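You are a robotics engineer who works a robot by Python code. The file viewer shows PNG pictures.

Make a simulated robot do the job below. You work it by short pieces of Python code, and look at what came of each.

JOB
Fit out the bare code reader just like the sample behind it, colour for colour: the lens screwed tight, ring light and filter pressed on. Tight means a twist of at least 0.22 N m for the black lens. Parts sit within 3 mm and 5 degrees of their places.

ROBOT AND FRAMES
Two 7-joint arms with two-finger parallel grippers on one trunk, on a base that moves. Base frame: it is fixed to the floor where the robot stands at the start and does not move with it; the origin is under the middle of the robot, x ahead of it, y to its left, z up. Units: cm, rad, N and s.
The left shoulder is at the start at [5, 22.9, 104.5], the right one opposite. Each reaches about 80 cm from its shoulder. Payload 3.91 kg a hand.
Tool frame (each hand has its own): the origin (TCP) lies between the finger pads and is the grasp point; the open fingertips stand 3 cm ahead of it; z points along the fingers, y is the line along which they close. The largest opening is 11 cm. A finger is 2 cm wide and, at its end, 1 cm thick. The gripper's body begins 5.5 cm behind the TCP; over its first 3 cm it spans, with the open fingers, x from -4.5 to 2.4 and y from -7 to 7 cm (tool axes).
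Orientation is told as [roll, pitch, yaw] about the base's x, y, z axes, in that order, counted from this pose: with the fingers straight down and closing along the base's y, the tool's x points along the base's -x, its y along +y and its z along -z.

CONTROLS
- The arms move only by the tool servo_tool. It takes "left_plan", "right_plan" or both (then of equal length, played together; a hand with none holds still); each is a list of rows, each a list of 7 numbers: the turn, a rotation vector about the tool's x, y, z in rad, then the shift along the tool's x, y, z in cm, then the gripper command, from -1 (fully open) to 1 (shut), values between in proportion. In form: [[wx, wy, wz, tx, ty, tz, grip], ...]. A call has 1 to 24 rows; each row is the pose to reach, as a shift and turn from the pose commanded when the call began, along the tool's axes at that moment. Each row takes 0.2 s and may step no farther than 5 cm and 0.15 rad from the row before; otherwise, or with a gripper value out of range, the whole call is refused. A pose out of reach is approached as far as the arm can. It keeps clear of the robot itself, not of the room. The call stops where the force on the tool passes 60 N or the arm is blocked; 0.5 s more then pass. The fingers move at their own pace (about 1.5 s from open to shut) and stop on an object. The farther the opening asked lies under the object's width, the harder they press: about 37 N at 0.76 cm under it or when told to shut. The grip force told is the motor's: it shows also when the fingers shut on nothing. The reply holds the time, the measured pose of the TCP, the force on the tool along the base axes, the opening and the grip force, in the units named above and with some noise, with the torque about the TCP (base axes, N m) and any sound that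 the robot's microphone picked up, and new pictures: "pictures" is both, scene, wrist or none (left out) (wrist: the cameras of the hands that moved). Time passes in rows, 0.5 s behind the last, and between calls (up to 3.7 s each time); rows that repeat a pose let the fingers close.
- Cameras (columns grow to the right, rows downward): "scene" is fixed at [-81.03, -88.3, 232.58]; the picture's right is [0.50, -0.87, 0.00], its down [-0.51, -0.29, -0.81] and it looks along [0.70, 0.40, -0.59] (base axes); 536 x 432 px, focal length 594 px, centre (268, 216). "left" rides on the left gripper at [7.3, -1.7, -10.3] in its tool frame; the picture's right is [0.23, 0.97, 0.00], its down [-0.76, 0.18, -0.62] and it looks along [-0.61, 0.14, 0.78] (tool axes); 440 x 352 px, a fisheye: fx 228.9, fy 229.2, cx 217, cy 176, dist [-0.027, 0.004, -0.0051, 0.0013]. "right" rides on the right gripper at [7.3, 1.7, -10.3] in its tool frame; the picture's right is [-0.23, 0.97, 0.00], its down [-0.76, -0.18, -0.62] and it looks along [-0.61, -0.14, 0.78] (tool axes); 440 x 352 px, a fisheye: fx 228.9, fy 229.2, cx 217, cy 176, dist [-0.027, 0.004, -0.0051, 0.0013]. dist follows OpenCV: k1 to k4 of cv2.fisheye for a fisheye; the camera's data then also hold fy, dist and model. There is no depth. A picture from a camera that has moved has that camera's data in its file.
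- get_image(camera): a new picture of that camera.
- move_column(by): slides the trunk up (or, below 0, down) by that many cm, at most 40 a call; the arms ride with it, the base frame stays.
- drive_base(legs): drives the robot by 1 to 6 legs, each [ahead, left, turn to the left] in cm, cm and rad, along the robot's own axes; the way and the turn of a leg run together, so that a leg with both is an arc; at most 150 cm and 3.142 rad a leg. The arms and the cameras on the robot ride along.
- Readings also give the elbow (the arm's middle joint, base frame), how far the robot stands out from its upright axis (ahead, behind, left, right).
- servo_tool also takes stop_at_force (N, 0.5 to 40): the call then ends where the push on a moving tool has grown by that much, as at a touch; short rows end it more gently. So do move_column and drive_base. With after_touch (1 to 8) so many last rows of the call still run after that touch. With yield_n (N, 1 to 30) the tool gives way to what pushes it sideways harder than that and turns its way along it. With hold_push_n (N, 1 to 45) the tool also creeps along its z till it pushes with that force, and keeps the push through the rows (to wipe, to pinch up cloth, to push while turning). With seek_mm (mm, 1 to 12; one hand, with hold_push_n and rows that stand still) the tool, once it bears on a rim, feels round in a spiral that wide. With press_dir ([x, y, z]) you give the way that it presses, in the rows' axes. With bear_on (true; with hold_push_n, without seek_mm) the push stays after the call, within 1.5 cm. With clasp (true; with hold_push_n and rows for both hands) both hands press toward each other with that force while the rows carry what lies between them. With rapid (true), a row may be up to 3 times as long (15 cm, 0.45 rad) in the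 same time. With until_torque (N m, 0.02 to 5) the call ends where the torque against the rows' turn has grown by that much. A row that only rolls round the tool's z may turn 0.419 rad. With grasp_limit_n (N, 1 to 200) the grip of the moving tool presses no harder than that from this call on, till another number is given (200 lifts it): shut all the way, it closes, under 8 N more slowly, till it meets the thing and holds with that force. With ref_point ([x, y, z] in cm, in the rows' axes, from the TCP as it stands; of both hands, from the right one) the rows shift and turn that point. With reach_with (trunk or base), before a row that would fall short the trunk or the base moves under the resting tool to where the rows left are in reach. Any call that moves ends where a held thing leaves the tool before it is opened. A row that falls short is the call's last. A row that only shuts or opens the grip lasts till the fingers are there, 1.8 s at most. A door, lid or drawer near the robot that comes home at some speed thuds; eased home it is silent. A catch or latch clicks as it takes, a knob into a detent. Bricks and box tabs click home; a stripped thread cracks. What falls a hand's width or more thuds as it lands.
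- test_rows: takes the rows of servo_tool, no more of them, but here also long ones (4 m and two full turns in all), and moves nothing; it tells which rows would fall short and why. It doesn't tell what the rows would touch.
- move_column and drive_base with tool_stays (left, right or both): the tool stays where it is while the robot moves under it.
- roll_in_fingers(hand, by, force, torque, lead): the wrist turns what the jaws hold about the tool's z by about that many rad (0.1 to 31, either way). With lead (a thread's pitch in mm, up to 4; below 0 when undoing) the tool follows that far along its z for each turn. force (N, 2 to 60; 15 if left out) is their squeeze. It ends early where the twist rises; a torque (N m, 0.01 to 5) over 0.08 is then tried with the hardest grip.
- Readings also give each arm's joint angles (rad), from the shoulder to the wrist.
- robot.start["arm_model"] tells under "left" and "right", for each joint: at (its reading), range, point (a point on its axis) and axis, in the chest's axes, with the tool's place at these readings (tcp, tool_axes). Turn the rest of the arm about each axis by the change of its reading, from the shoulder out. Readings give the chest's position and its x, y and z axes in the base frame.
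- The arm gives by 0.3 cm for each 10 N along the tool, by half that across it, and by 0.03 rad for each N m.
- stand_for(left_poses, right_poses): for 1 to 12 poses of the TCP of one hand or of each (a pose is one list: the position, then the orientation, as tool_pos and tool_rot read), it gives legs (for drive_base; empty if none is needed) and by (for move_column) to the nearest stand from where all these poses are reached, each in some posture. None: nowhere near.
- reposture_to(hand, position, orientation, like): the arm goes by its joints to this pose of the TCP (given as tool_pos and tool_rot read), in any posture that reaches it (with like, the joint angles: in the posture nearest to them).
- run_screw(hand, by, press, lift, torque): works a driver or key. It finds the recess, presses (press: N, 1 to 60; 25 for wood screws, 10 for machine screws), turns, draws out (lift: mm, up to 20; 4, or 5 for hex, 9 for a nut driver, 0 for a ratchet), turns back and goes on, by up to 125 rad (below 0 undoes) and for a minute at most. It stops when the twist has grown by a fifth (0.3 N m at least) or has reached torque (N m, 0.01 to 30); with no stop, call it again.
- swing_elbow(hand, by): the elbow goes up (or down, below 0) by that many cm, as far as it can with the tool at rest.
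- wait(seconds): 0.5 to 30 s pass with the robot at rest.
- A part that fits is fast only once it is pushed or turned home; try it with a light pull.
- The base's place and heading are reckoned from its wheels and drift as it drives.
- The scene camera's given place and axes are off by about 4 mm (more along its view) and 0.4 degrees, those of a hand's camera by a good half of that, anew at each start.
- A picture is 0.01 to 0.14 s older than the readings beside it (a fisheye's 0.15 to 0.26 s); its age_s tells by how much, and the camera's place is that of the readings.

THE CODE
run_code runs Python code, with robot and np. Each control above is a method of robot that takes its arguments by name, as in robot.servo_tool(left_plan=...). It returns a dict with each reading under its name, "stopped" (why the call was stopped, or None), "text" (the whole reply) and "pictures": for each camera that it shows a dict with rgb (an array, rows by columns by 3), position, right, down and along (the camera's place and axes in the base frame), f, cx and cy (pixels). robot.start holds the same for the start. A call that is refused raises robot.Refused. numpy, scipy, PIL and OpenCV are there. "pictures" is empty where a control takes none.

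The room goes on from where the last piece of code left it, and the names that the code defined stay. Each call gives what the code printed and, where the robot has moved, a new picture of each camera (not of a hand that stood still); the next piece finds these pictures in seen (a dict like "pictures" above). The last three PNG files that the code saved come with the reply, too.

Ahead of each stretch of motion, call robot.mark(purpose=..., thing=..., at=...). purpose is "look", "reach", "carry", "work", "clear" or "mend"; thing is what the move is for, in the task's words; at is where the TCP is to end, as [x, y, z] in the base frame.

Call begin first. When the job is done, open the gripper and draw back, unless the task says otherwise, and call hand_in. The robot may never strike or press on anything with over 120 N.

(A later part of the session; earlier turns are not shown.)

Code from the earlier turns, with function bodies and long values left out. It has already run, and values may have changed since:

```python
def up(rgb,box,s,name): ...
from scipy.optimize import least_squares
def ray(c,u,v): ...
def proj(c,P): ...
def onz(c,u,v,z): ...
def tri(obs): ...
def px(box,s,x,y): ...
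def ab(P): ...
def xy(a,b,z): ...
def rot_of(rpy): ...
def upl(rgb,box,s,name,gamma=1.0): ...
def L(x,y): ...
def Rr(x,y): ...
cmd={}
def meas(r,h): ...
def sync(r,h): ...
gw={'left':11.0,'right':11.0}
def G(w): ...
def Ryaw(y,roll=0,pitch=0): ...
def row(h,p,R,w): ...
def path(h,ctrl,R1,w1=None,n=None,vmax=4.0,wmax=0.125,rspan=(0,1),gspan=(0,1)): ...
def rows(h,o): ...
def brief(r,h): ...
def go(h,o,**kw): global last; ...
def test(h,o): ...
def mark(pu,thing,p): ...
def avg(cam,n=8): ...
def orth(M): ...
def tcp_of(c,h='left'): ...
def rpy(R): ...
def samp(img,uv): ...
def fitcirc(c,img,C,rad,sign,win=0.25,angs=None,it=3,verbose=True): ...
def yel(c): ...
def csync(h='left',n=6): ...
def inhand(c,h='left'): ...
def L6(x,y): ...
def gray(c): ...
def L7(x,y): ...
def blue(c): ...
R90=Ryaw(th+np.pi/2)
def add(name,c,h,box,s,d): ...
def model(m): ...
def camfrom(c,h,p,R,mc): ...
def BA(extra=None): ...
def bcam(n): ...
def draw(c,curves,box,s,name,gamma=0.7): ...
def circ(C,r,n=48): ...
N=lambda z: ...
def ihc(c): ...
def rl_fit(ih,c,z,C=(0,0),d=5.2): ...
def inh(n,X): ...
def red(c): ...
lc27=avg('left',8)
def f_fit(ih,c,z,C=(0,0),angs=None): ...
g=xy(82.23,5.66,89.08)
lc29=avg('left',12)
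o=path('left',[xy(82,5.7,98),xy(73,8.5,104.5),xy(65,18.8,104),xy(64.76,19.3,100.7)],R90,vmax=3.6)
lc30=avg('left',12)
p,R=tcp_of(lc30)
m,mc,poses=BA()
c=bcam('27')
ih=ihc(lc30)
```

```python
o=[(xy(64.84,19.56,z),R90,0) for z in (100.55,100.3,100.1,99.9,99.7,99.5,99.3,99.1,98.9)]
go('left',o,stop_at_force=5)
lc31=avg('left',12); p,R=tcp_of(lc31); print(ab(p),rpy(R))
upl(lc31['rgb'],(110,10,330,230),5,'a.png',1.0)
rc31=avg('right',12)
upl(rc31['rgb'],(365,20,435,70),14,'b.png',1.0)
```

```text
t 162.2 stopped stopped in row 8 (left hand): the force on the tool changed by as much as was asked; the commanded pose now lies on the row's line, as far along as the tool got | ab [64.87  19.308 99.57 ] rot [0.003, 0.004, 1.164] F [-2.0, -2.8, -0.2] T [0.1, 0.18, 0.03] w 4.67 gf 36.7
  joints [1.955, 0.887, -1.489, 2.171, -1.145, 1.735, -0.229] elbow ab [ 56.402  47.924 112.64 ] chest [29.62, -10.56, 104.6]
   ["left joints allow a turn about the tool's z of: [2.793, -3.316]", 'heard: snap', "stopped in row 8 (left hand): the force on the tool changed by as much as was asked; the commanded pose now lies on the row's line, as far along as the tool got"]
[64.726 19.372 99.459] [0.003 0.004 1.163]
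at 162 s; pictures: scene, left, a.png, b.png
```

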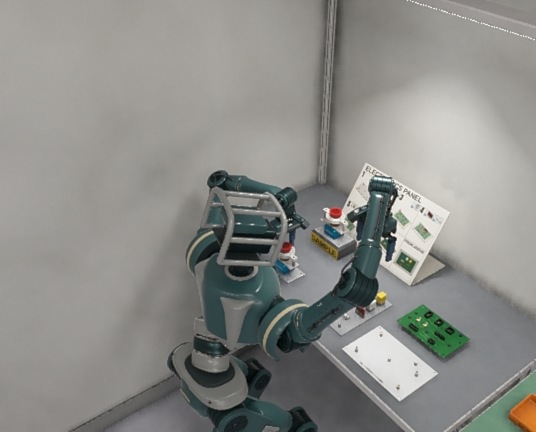

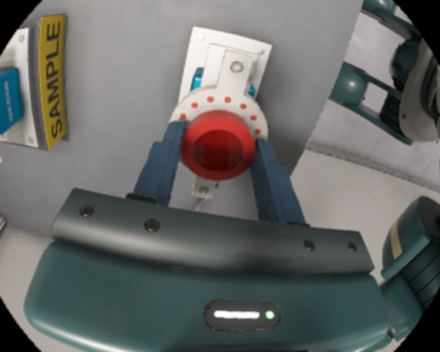

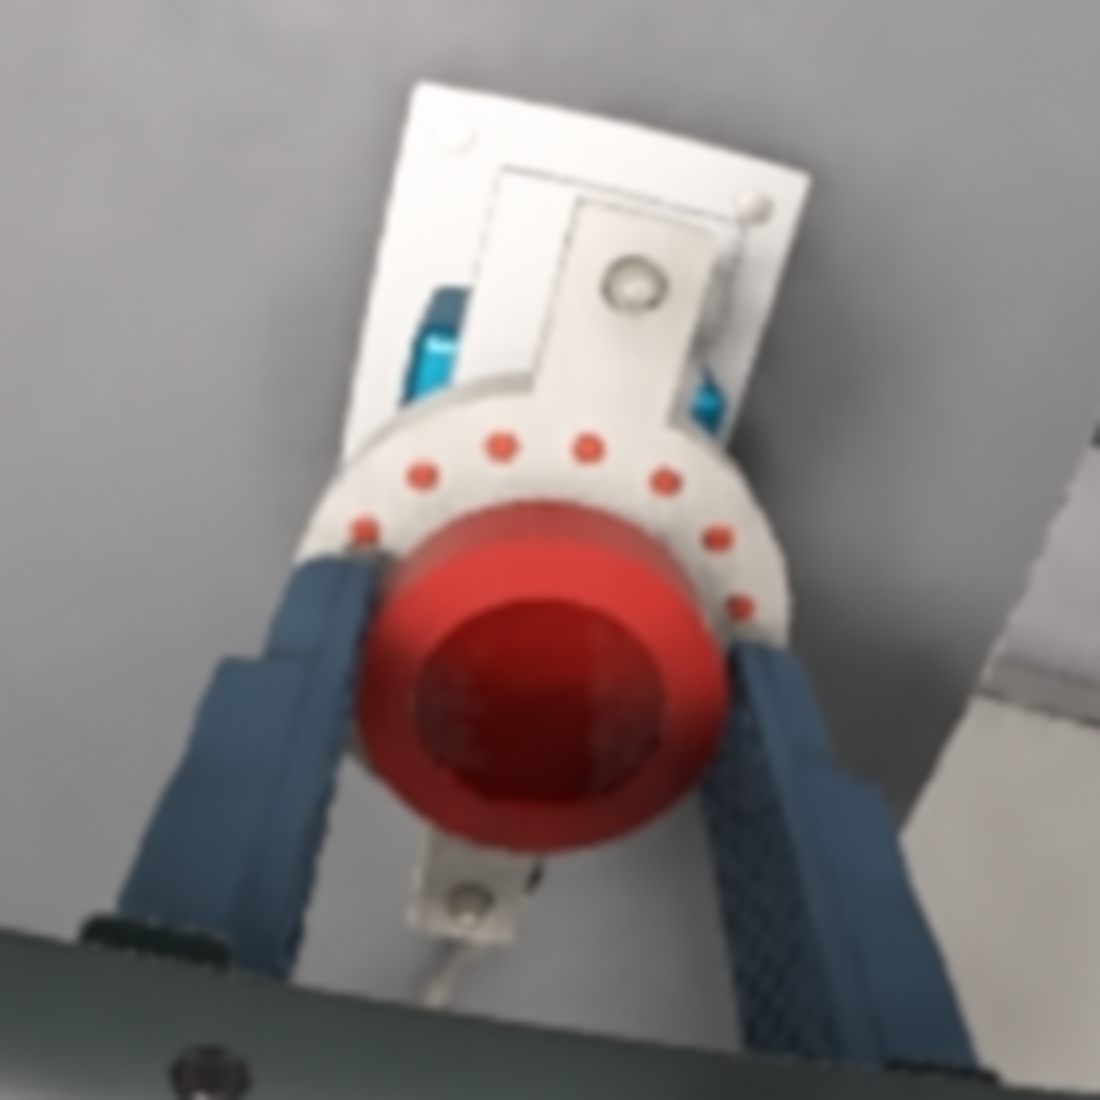

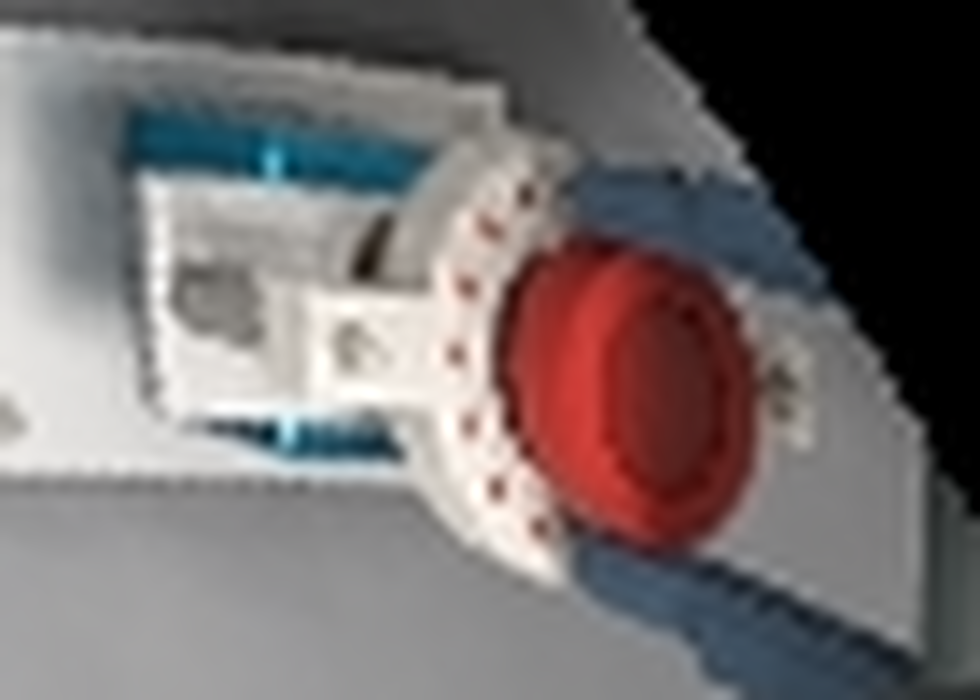

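```python
mark("work","red filter",xy(64.77,19.35,99.45))
r=robot.servo_tool(left_plan=[[0,0,0,0,0,0,1]]*5,hold_push_n=15); last=r; brief(r,'left')
F=r['left_ft_force'][2]
r=robot.servo_tool(left_plan=[[0,0,0,0,0,-float(d),1] for d in (0.3,0.5,0.62,0.7,0.76,0.76,0.76)],stop_at_force=float(np.clip(F+5,6,22))); last=r; brief(r,'left')
lc32=avg('left',12); p,R=tcp_of(lc32); print(ab(p),rpy(R), np.abs(lc32['rgb']-lc31['rgb'])[20:120,180:280].mean())
upl(lc32['rgb'],(110,10,330,230),5,'a.png',1.0)
```

```text
t 163.3 stopped None | ab [64.87  19.308 99.56 ] rot [0.0, 0.006, 1.162] F [-1.4, 0.5, 14.6] T [0.15, 0.21, -0.04] w 4.67 gf 36.9
  joints [1.951, 0.887, -1.487, 2.171, -1.15, 1.735, -0.23] elbow ab [ 56.22   47.791 112.53 ] chest [29.74, -10.54, 104.6]
   ['left_mean force: [-1.29, -0.33, 13.59]', 'right_mean force: [-0.05, -0.02, -0.09]', "left joints allow a turn about the tool's z of: [2.793, -3.316]"]
t 164.9 stopped None | ab [64.87  19.308 99.56 ] rot [0.002, 0.001, 1.162] F [-1.9, -1.4, -5.5] T [-0.1, 0.16, 0.01] w 4.67 gf 36.7
  joints [1.953, 0.885, -1.485, 2.173, -1.148, 1.738, -0.227] elbow ab [ 56.523  47.846 112.66 ] chest [29.75, -10.47, 104.68]
   ['left_mean force: [-2.21, -2.12, -5.4]', 'right_mean force: [-0.39, -0.34, 0.18]', "left joints allow a turn about the tool's z of: [2.793, -3.316]"]
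[64.894 19.404 99.37 ] [-0.     0.003  1.161] 4.353041666666666
at 165 s; pictures: scene, a.png
```

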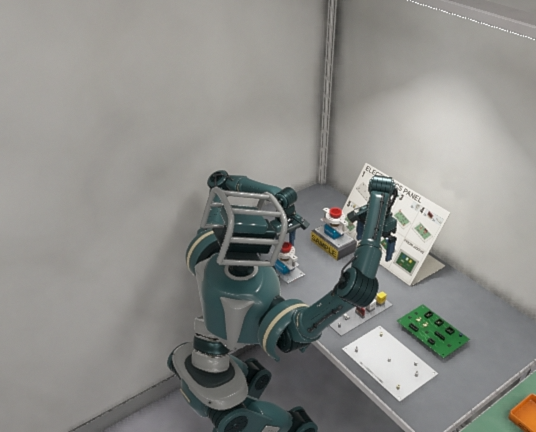

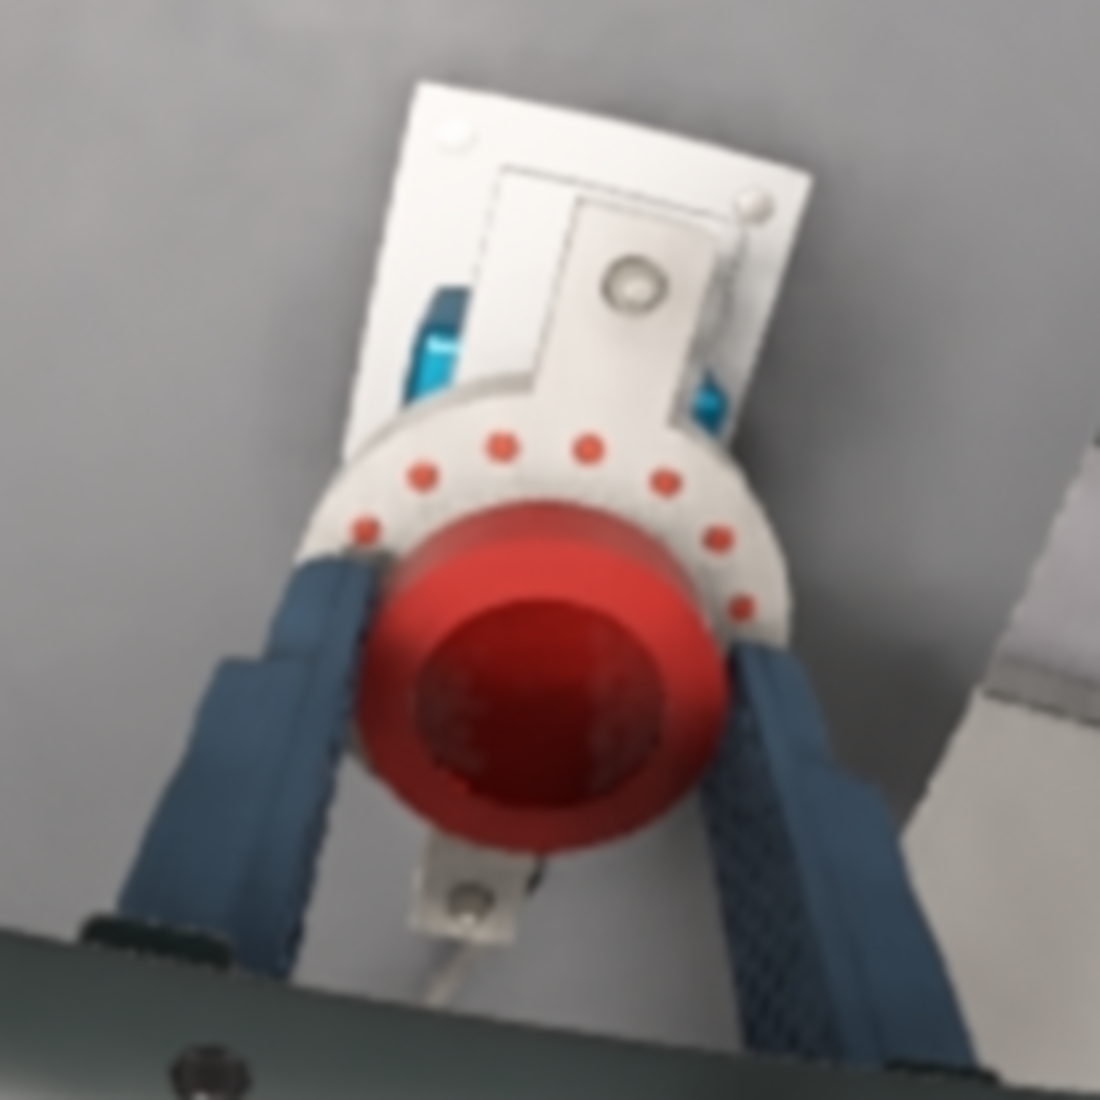

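```python
mark("clear","code reader",xy(72,27,111))
r=robot.servo_tool(left_plan=[[0,0,0,0,0,0.17,1],[0,0,0,0,0,0.17,G(6.8)],[0,0,0,0,0,0.17,G(6.8)]]); last=r; brief(r,'left')
cmd['left']=(xy(64.85,19.4,99.5),Ryaw(1.162)); gw['left']=6.8
o=path('left',[xy(64.85,19.4,106),xy(72,27,111)],R90,w1=11,vmax=3.0,gspan=(0.2,0.9))
test('left',o)
go('left',o)
lc33=avg('left',12); rc33=avg('right',12); sc33=avg('scene',12)
upl(lc33['rgb'],(90,0,390,170),4,'a.png',1.0)
upl(rc33['rgb'],(345,10,440,180),7,'b.png',0.9)
upl(sc33['rgb'],(260,195,370,295),10,'c.png',0.9)
```

```text
t 166.0 stopped None | ab [64.776 19.3   99.44 ] rot [-0.003, -0.005, 1.164] F [-0.5, -0.1, 0.9] T [0.0, -0.01, 0.01] w 6.77 gf 0.2
  joints [1.955, 0.883, -1.485, 2.175, -1.154, 1.742, -0.225] elbow ab [ 56.499  47.825 112.92 ] chest [29.75, -10.45, 104.68]
   ['left_mean force: [0.11, 0.17, -0.24]', 'right_mean force: [0.13, 0.21, 0.19]', "left joints allow a turn about the tool's z of: [2.793, -3.316]"]
every row is in reach
t 168.0 stopped None | ab [ 71.863  27.025 111.19 ] rot [0.001, 0.002, 1.161] F [-0.1, -0.5, 0.3] T [0.02, 0.01, 0.03] w 11.0 gf 0.0
  joints [2.347, 0.867, -1.778, 1.686, -1.019, 1.897, -0.705] elbow ab [ 52.371  47.263 119.08 ] chest [29.64, -10.59, 104.71]
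   ["left joints allow a turn about the tool's z of: [2.269, -4.014]"]
at 168 s; pictures: scene, left, a.png, b.png, c.png
```

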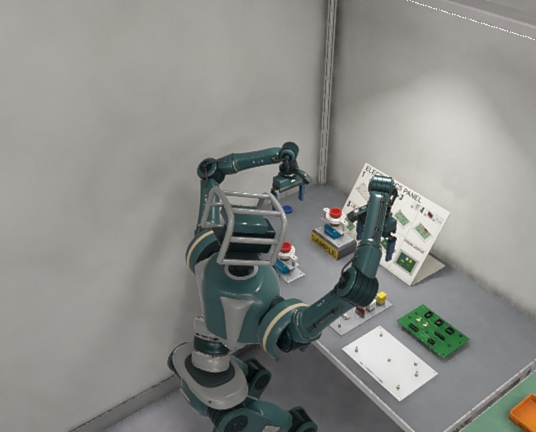

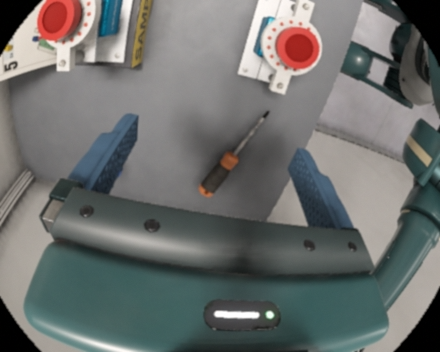

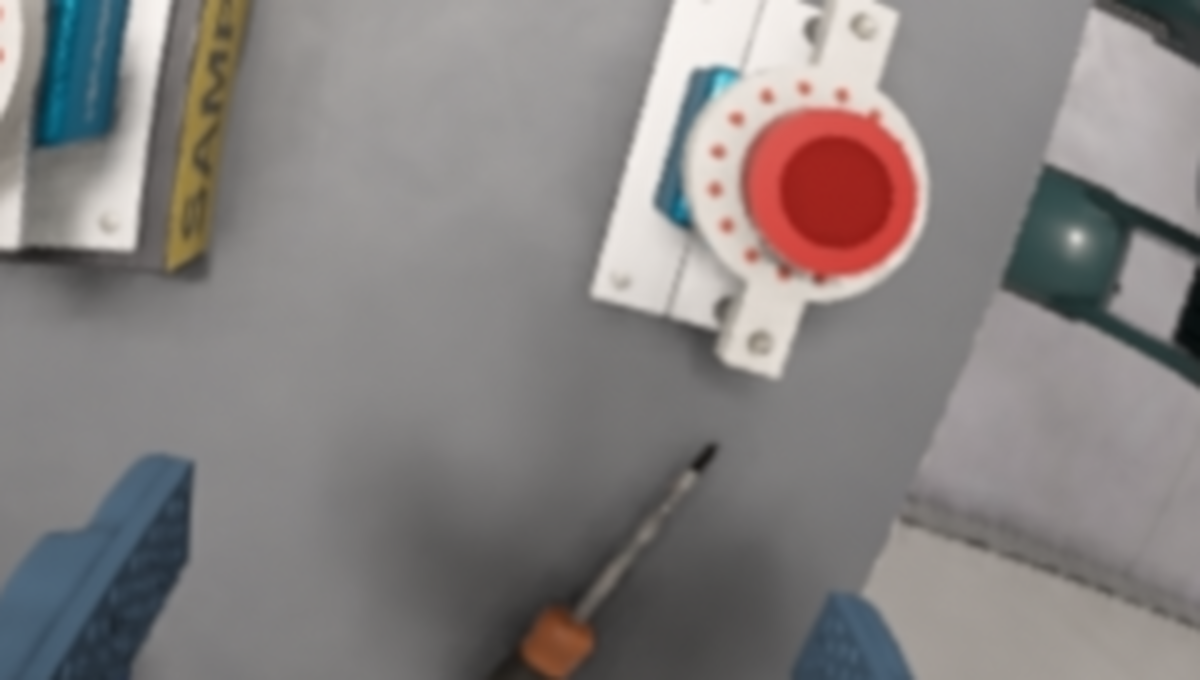

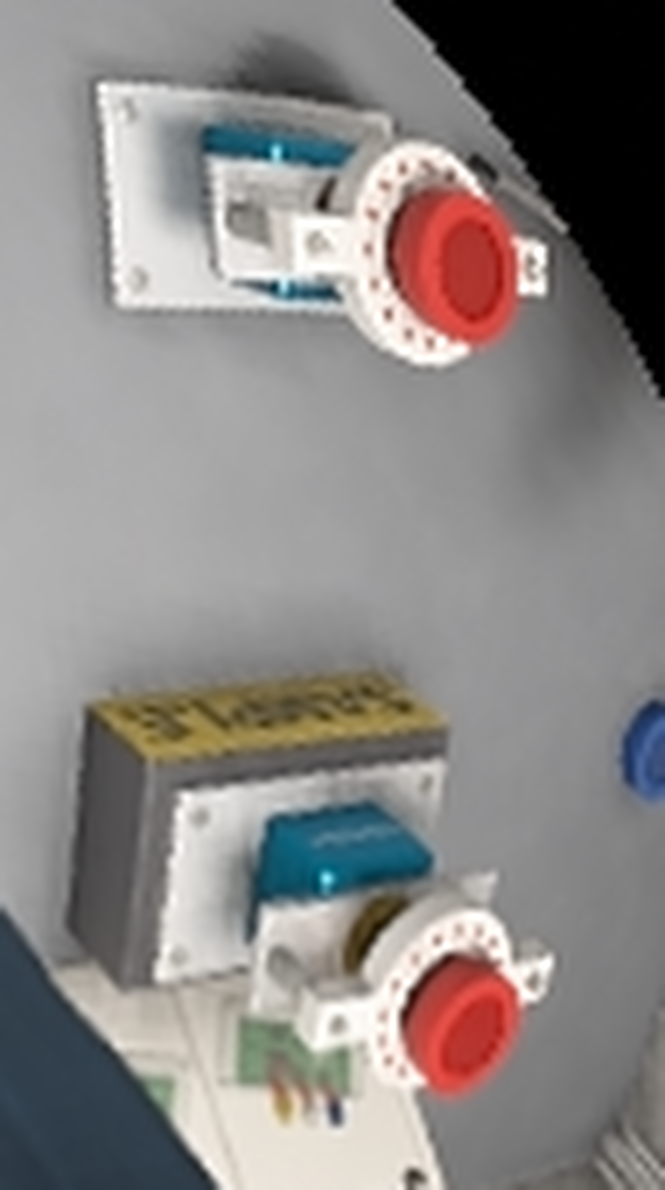

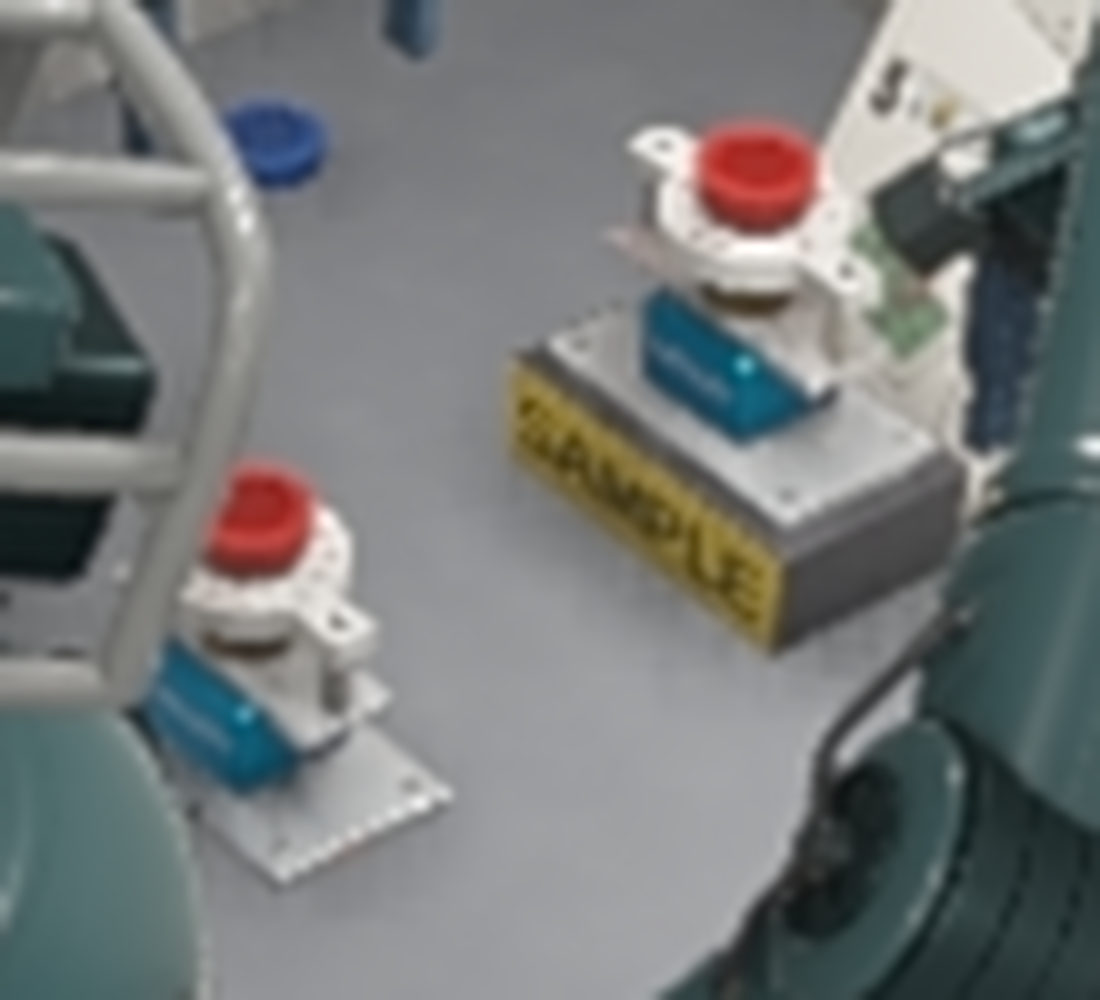

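```python
cR=camfrom(rc33,'right',*poses['r1'],mc['right']); cL=camfrom(lc33,'left',*tcp_of(lc33),mc['left'])
def RB(x,y): return px((345,10),7,x,y)
def fit_unit(obs):
    # obs: name->pixel in the right camera; unknown a,b,z of base plate, ring top height, filter top height
    def res(x):
        a,b,z,hr,hf=x
        Pm={'bnr':(a-4,b-7,z),'bfr':(a+4,b-7,z),'bnl':(a-4,b+7,z),'snr':(a-3.02,b-6.02,z),'sfr':(a+3.02,b-6.02,z),'snl':(a-3.02,b+6.02,z),
            'hR':(a,b-5.2,z+hr),'hL':(a,b+5.2,z+hr),'f':(a,b,z+hf)}
        return np.concatenate([proj(cR,xy(*Pm[k]))[0]-np.array(v) for k,v in obs.items()])
    f=least_squares(res,[75,19.4,88,9,11]); print(f.x,'filter over ring',f.x[4]-f.x[3],'rms',np.std(f.fun)); return f.x
def fcen(uv,z):
    C,_,_=fitcirc(cR,cR['rgb'][...,1],onz(cR,*uv,z),1.6,1,win=0.4); return proj(cR,C)[0]
fit_unit(dict(bnr=RB(97,82),bfr=RB(116,307),bnl=RB(392,117),snr=RB(126,110),sfr=RB(139,279),hR=RB(317,242),hL=RB(533,266),f=fcen(RB(472,271),97.5)))
fit_unit(dict(bnr=RB(179,793),bfr=RB(155,981),bnl=RB(445,759),snr=RB(200,817),sfr=RB(179,957),snl=RB(428,781),hR=RB(339,1022),hL=RB(535,979),f=fcen(RB(472,1031),102.3)))
upl(lc33['rgb'],(15,0,135,90),9,'a.png',1.0)
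```

```text
circle [64.701 19.371 97.5  ] dia 3.251 rms 0.041 60
[64.691 19.403 86.448  9.096 11.028] filter over ring 1.9323284516020696 rms 0.2167416180627164
circle [ 88.953  19.606 102.3  ] dia 3.327 rms 0.086 60
[88.792 19.436 91.476  8.925 10.982] filter over ring 2.0570045339990948 rms 0.22107605113273723
at 168 s; pictures: a.png
```

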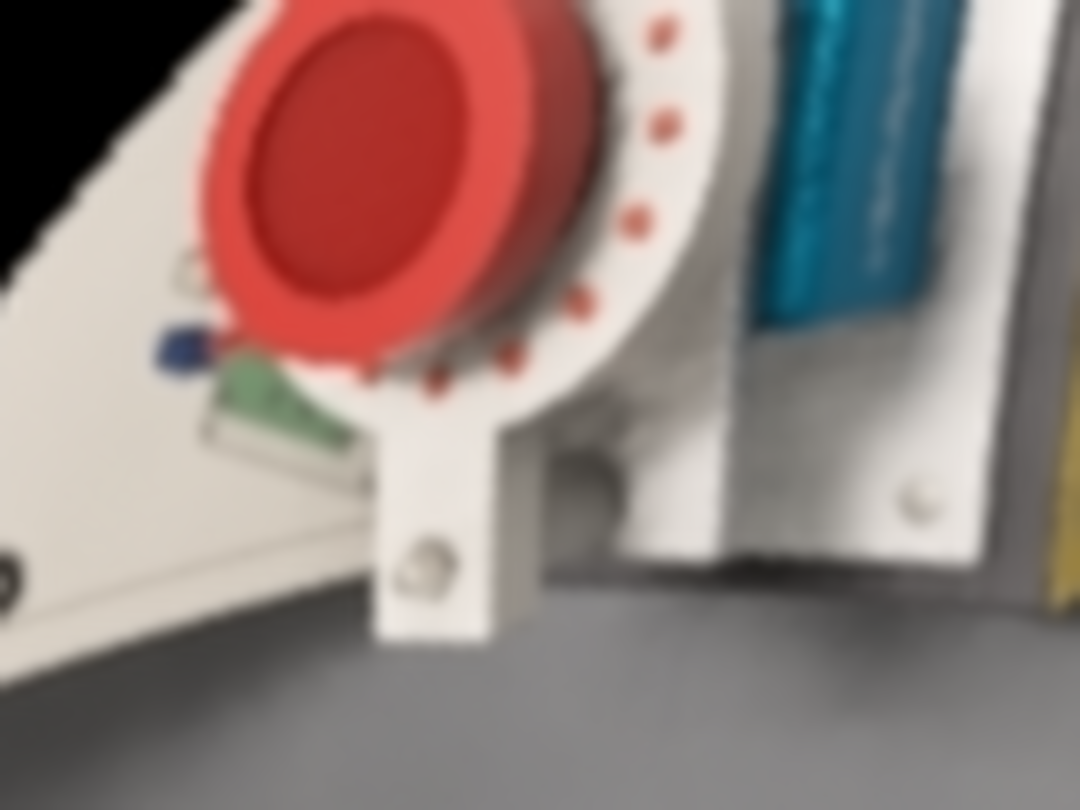

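Request:
hand_in()

```text
Handed in.
```

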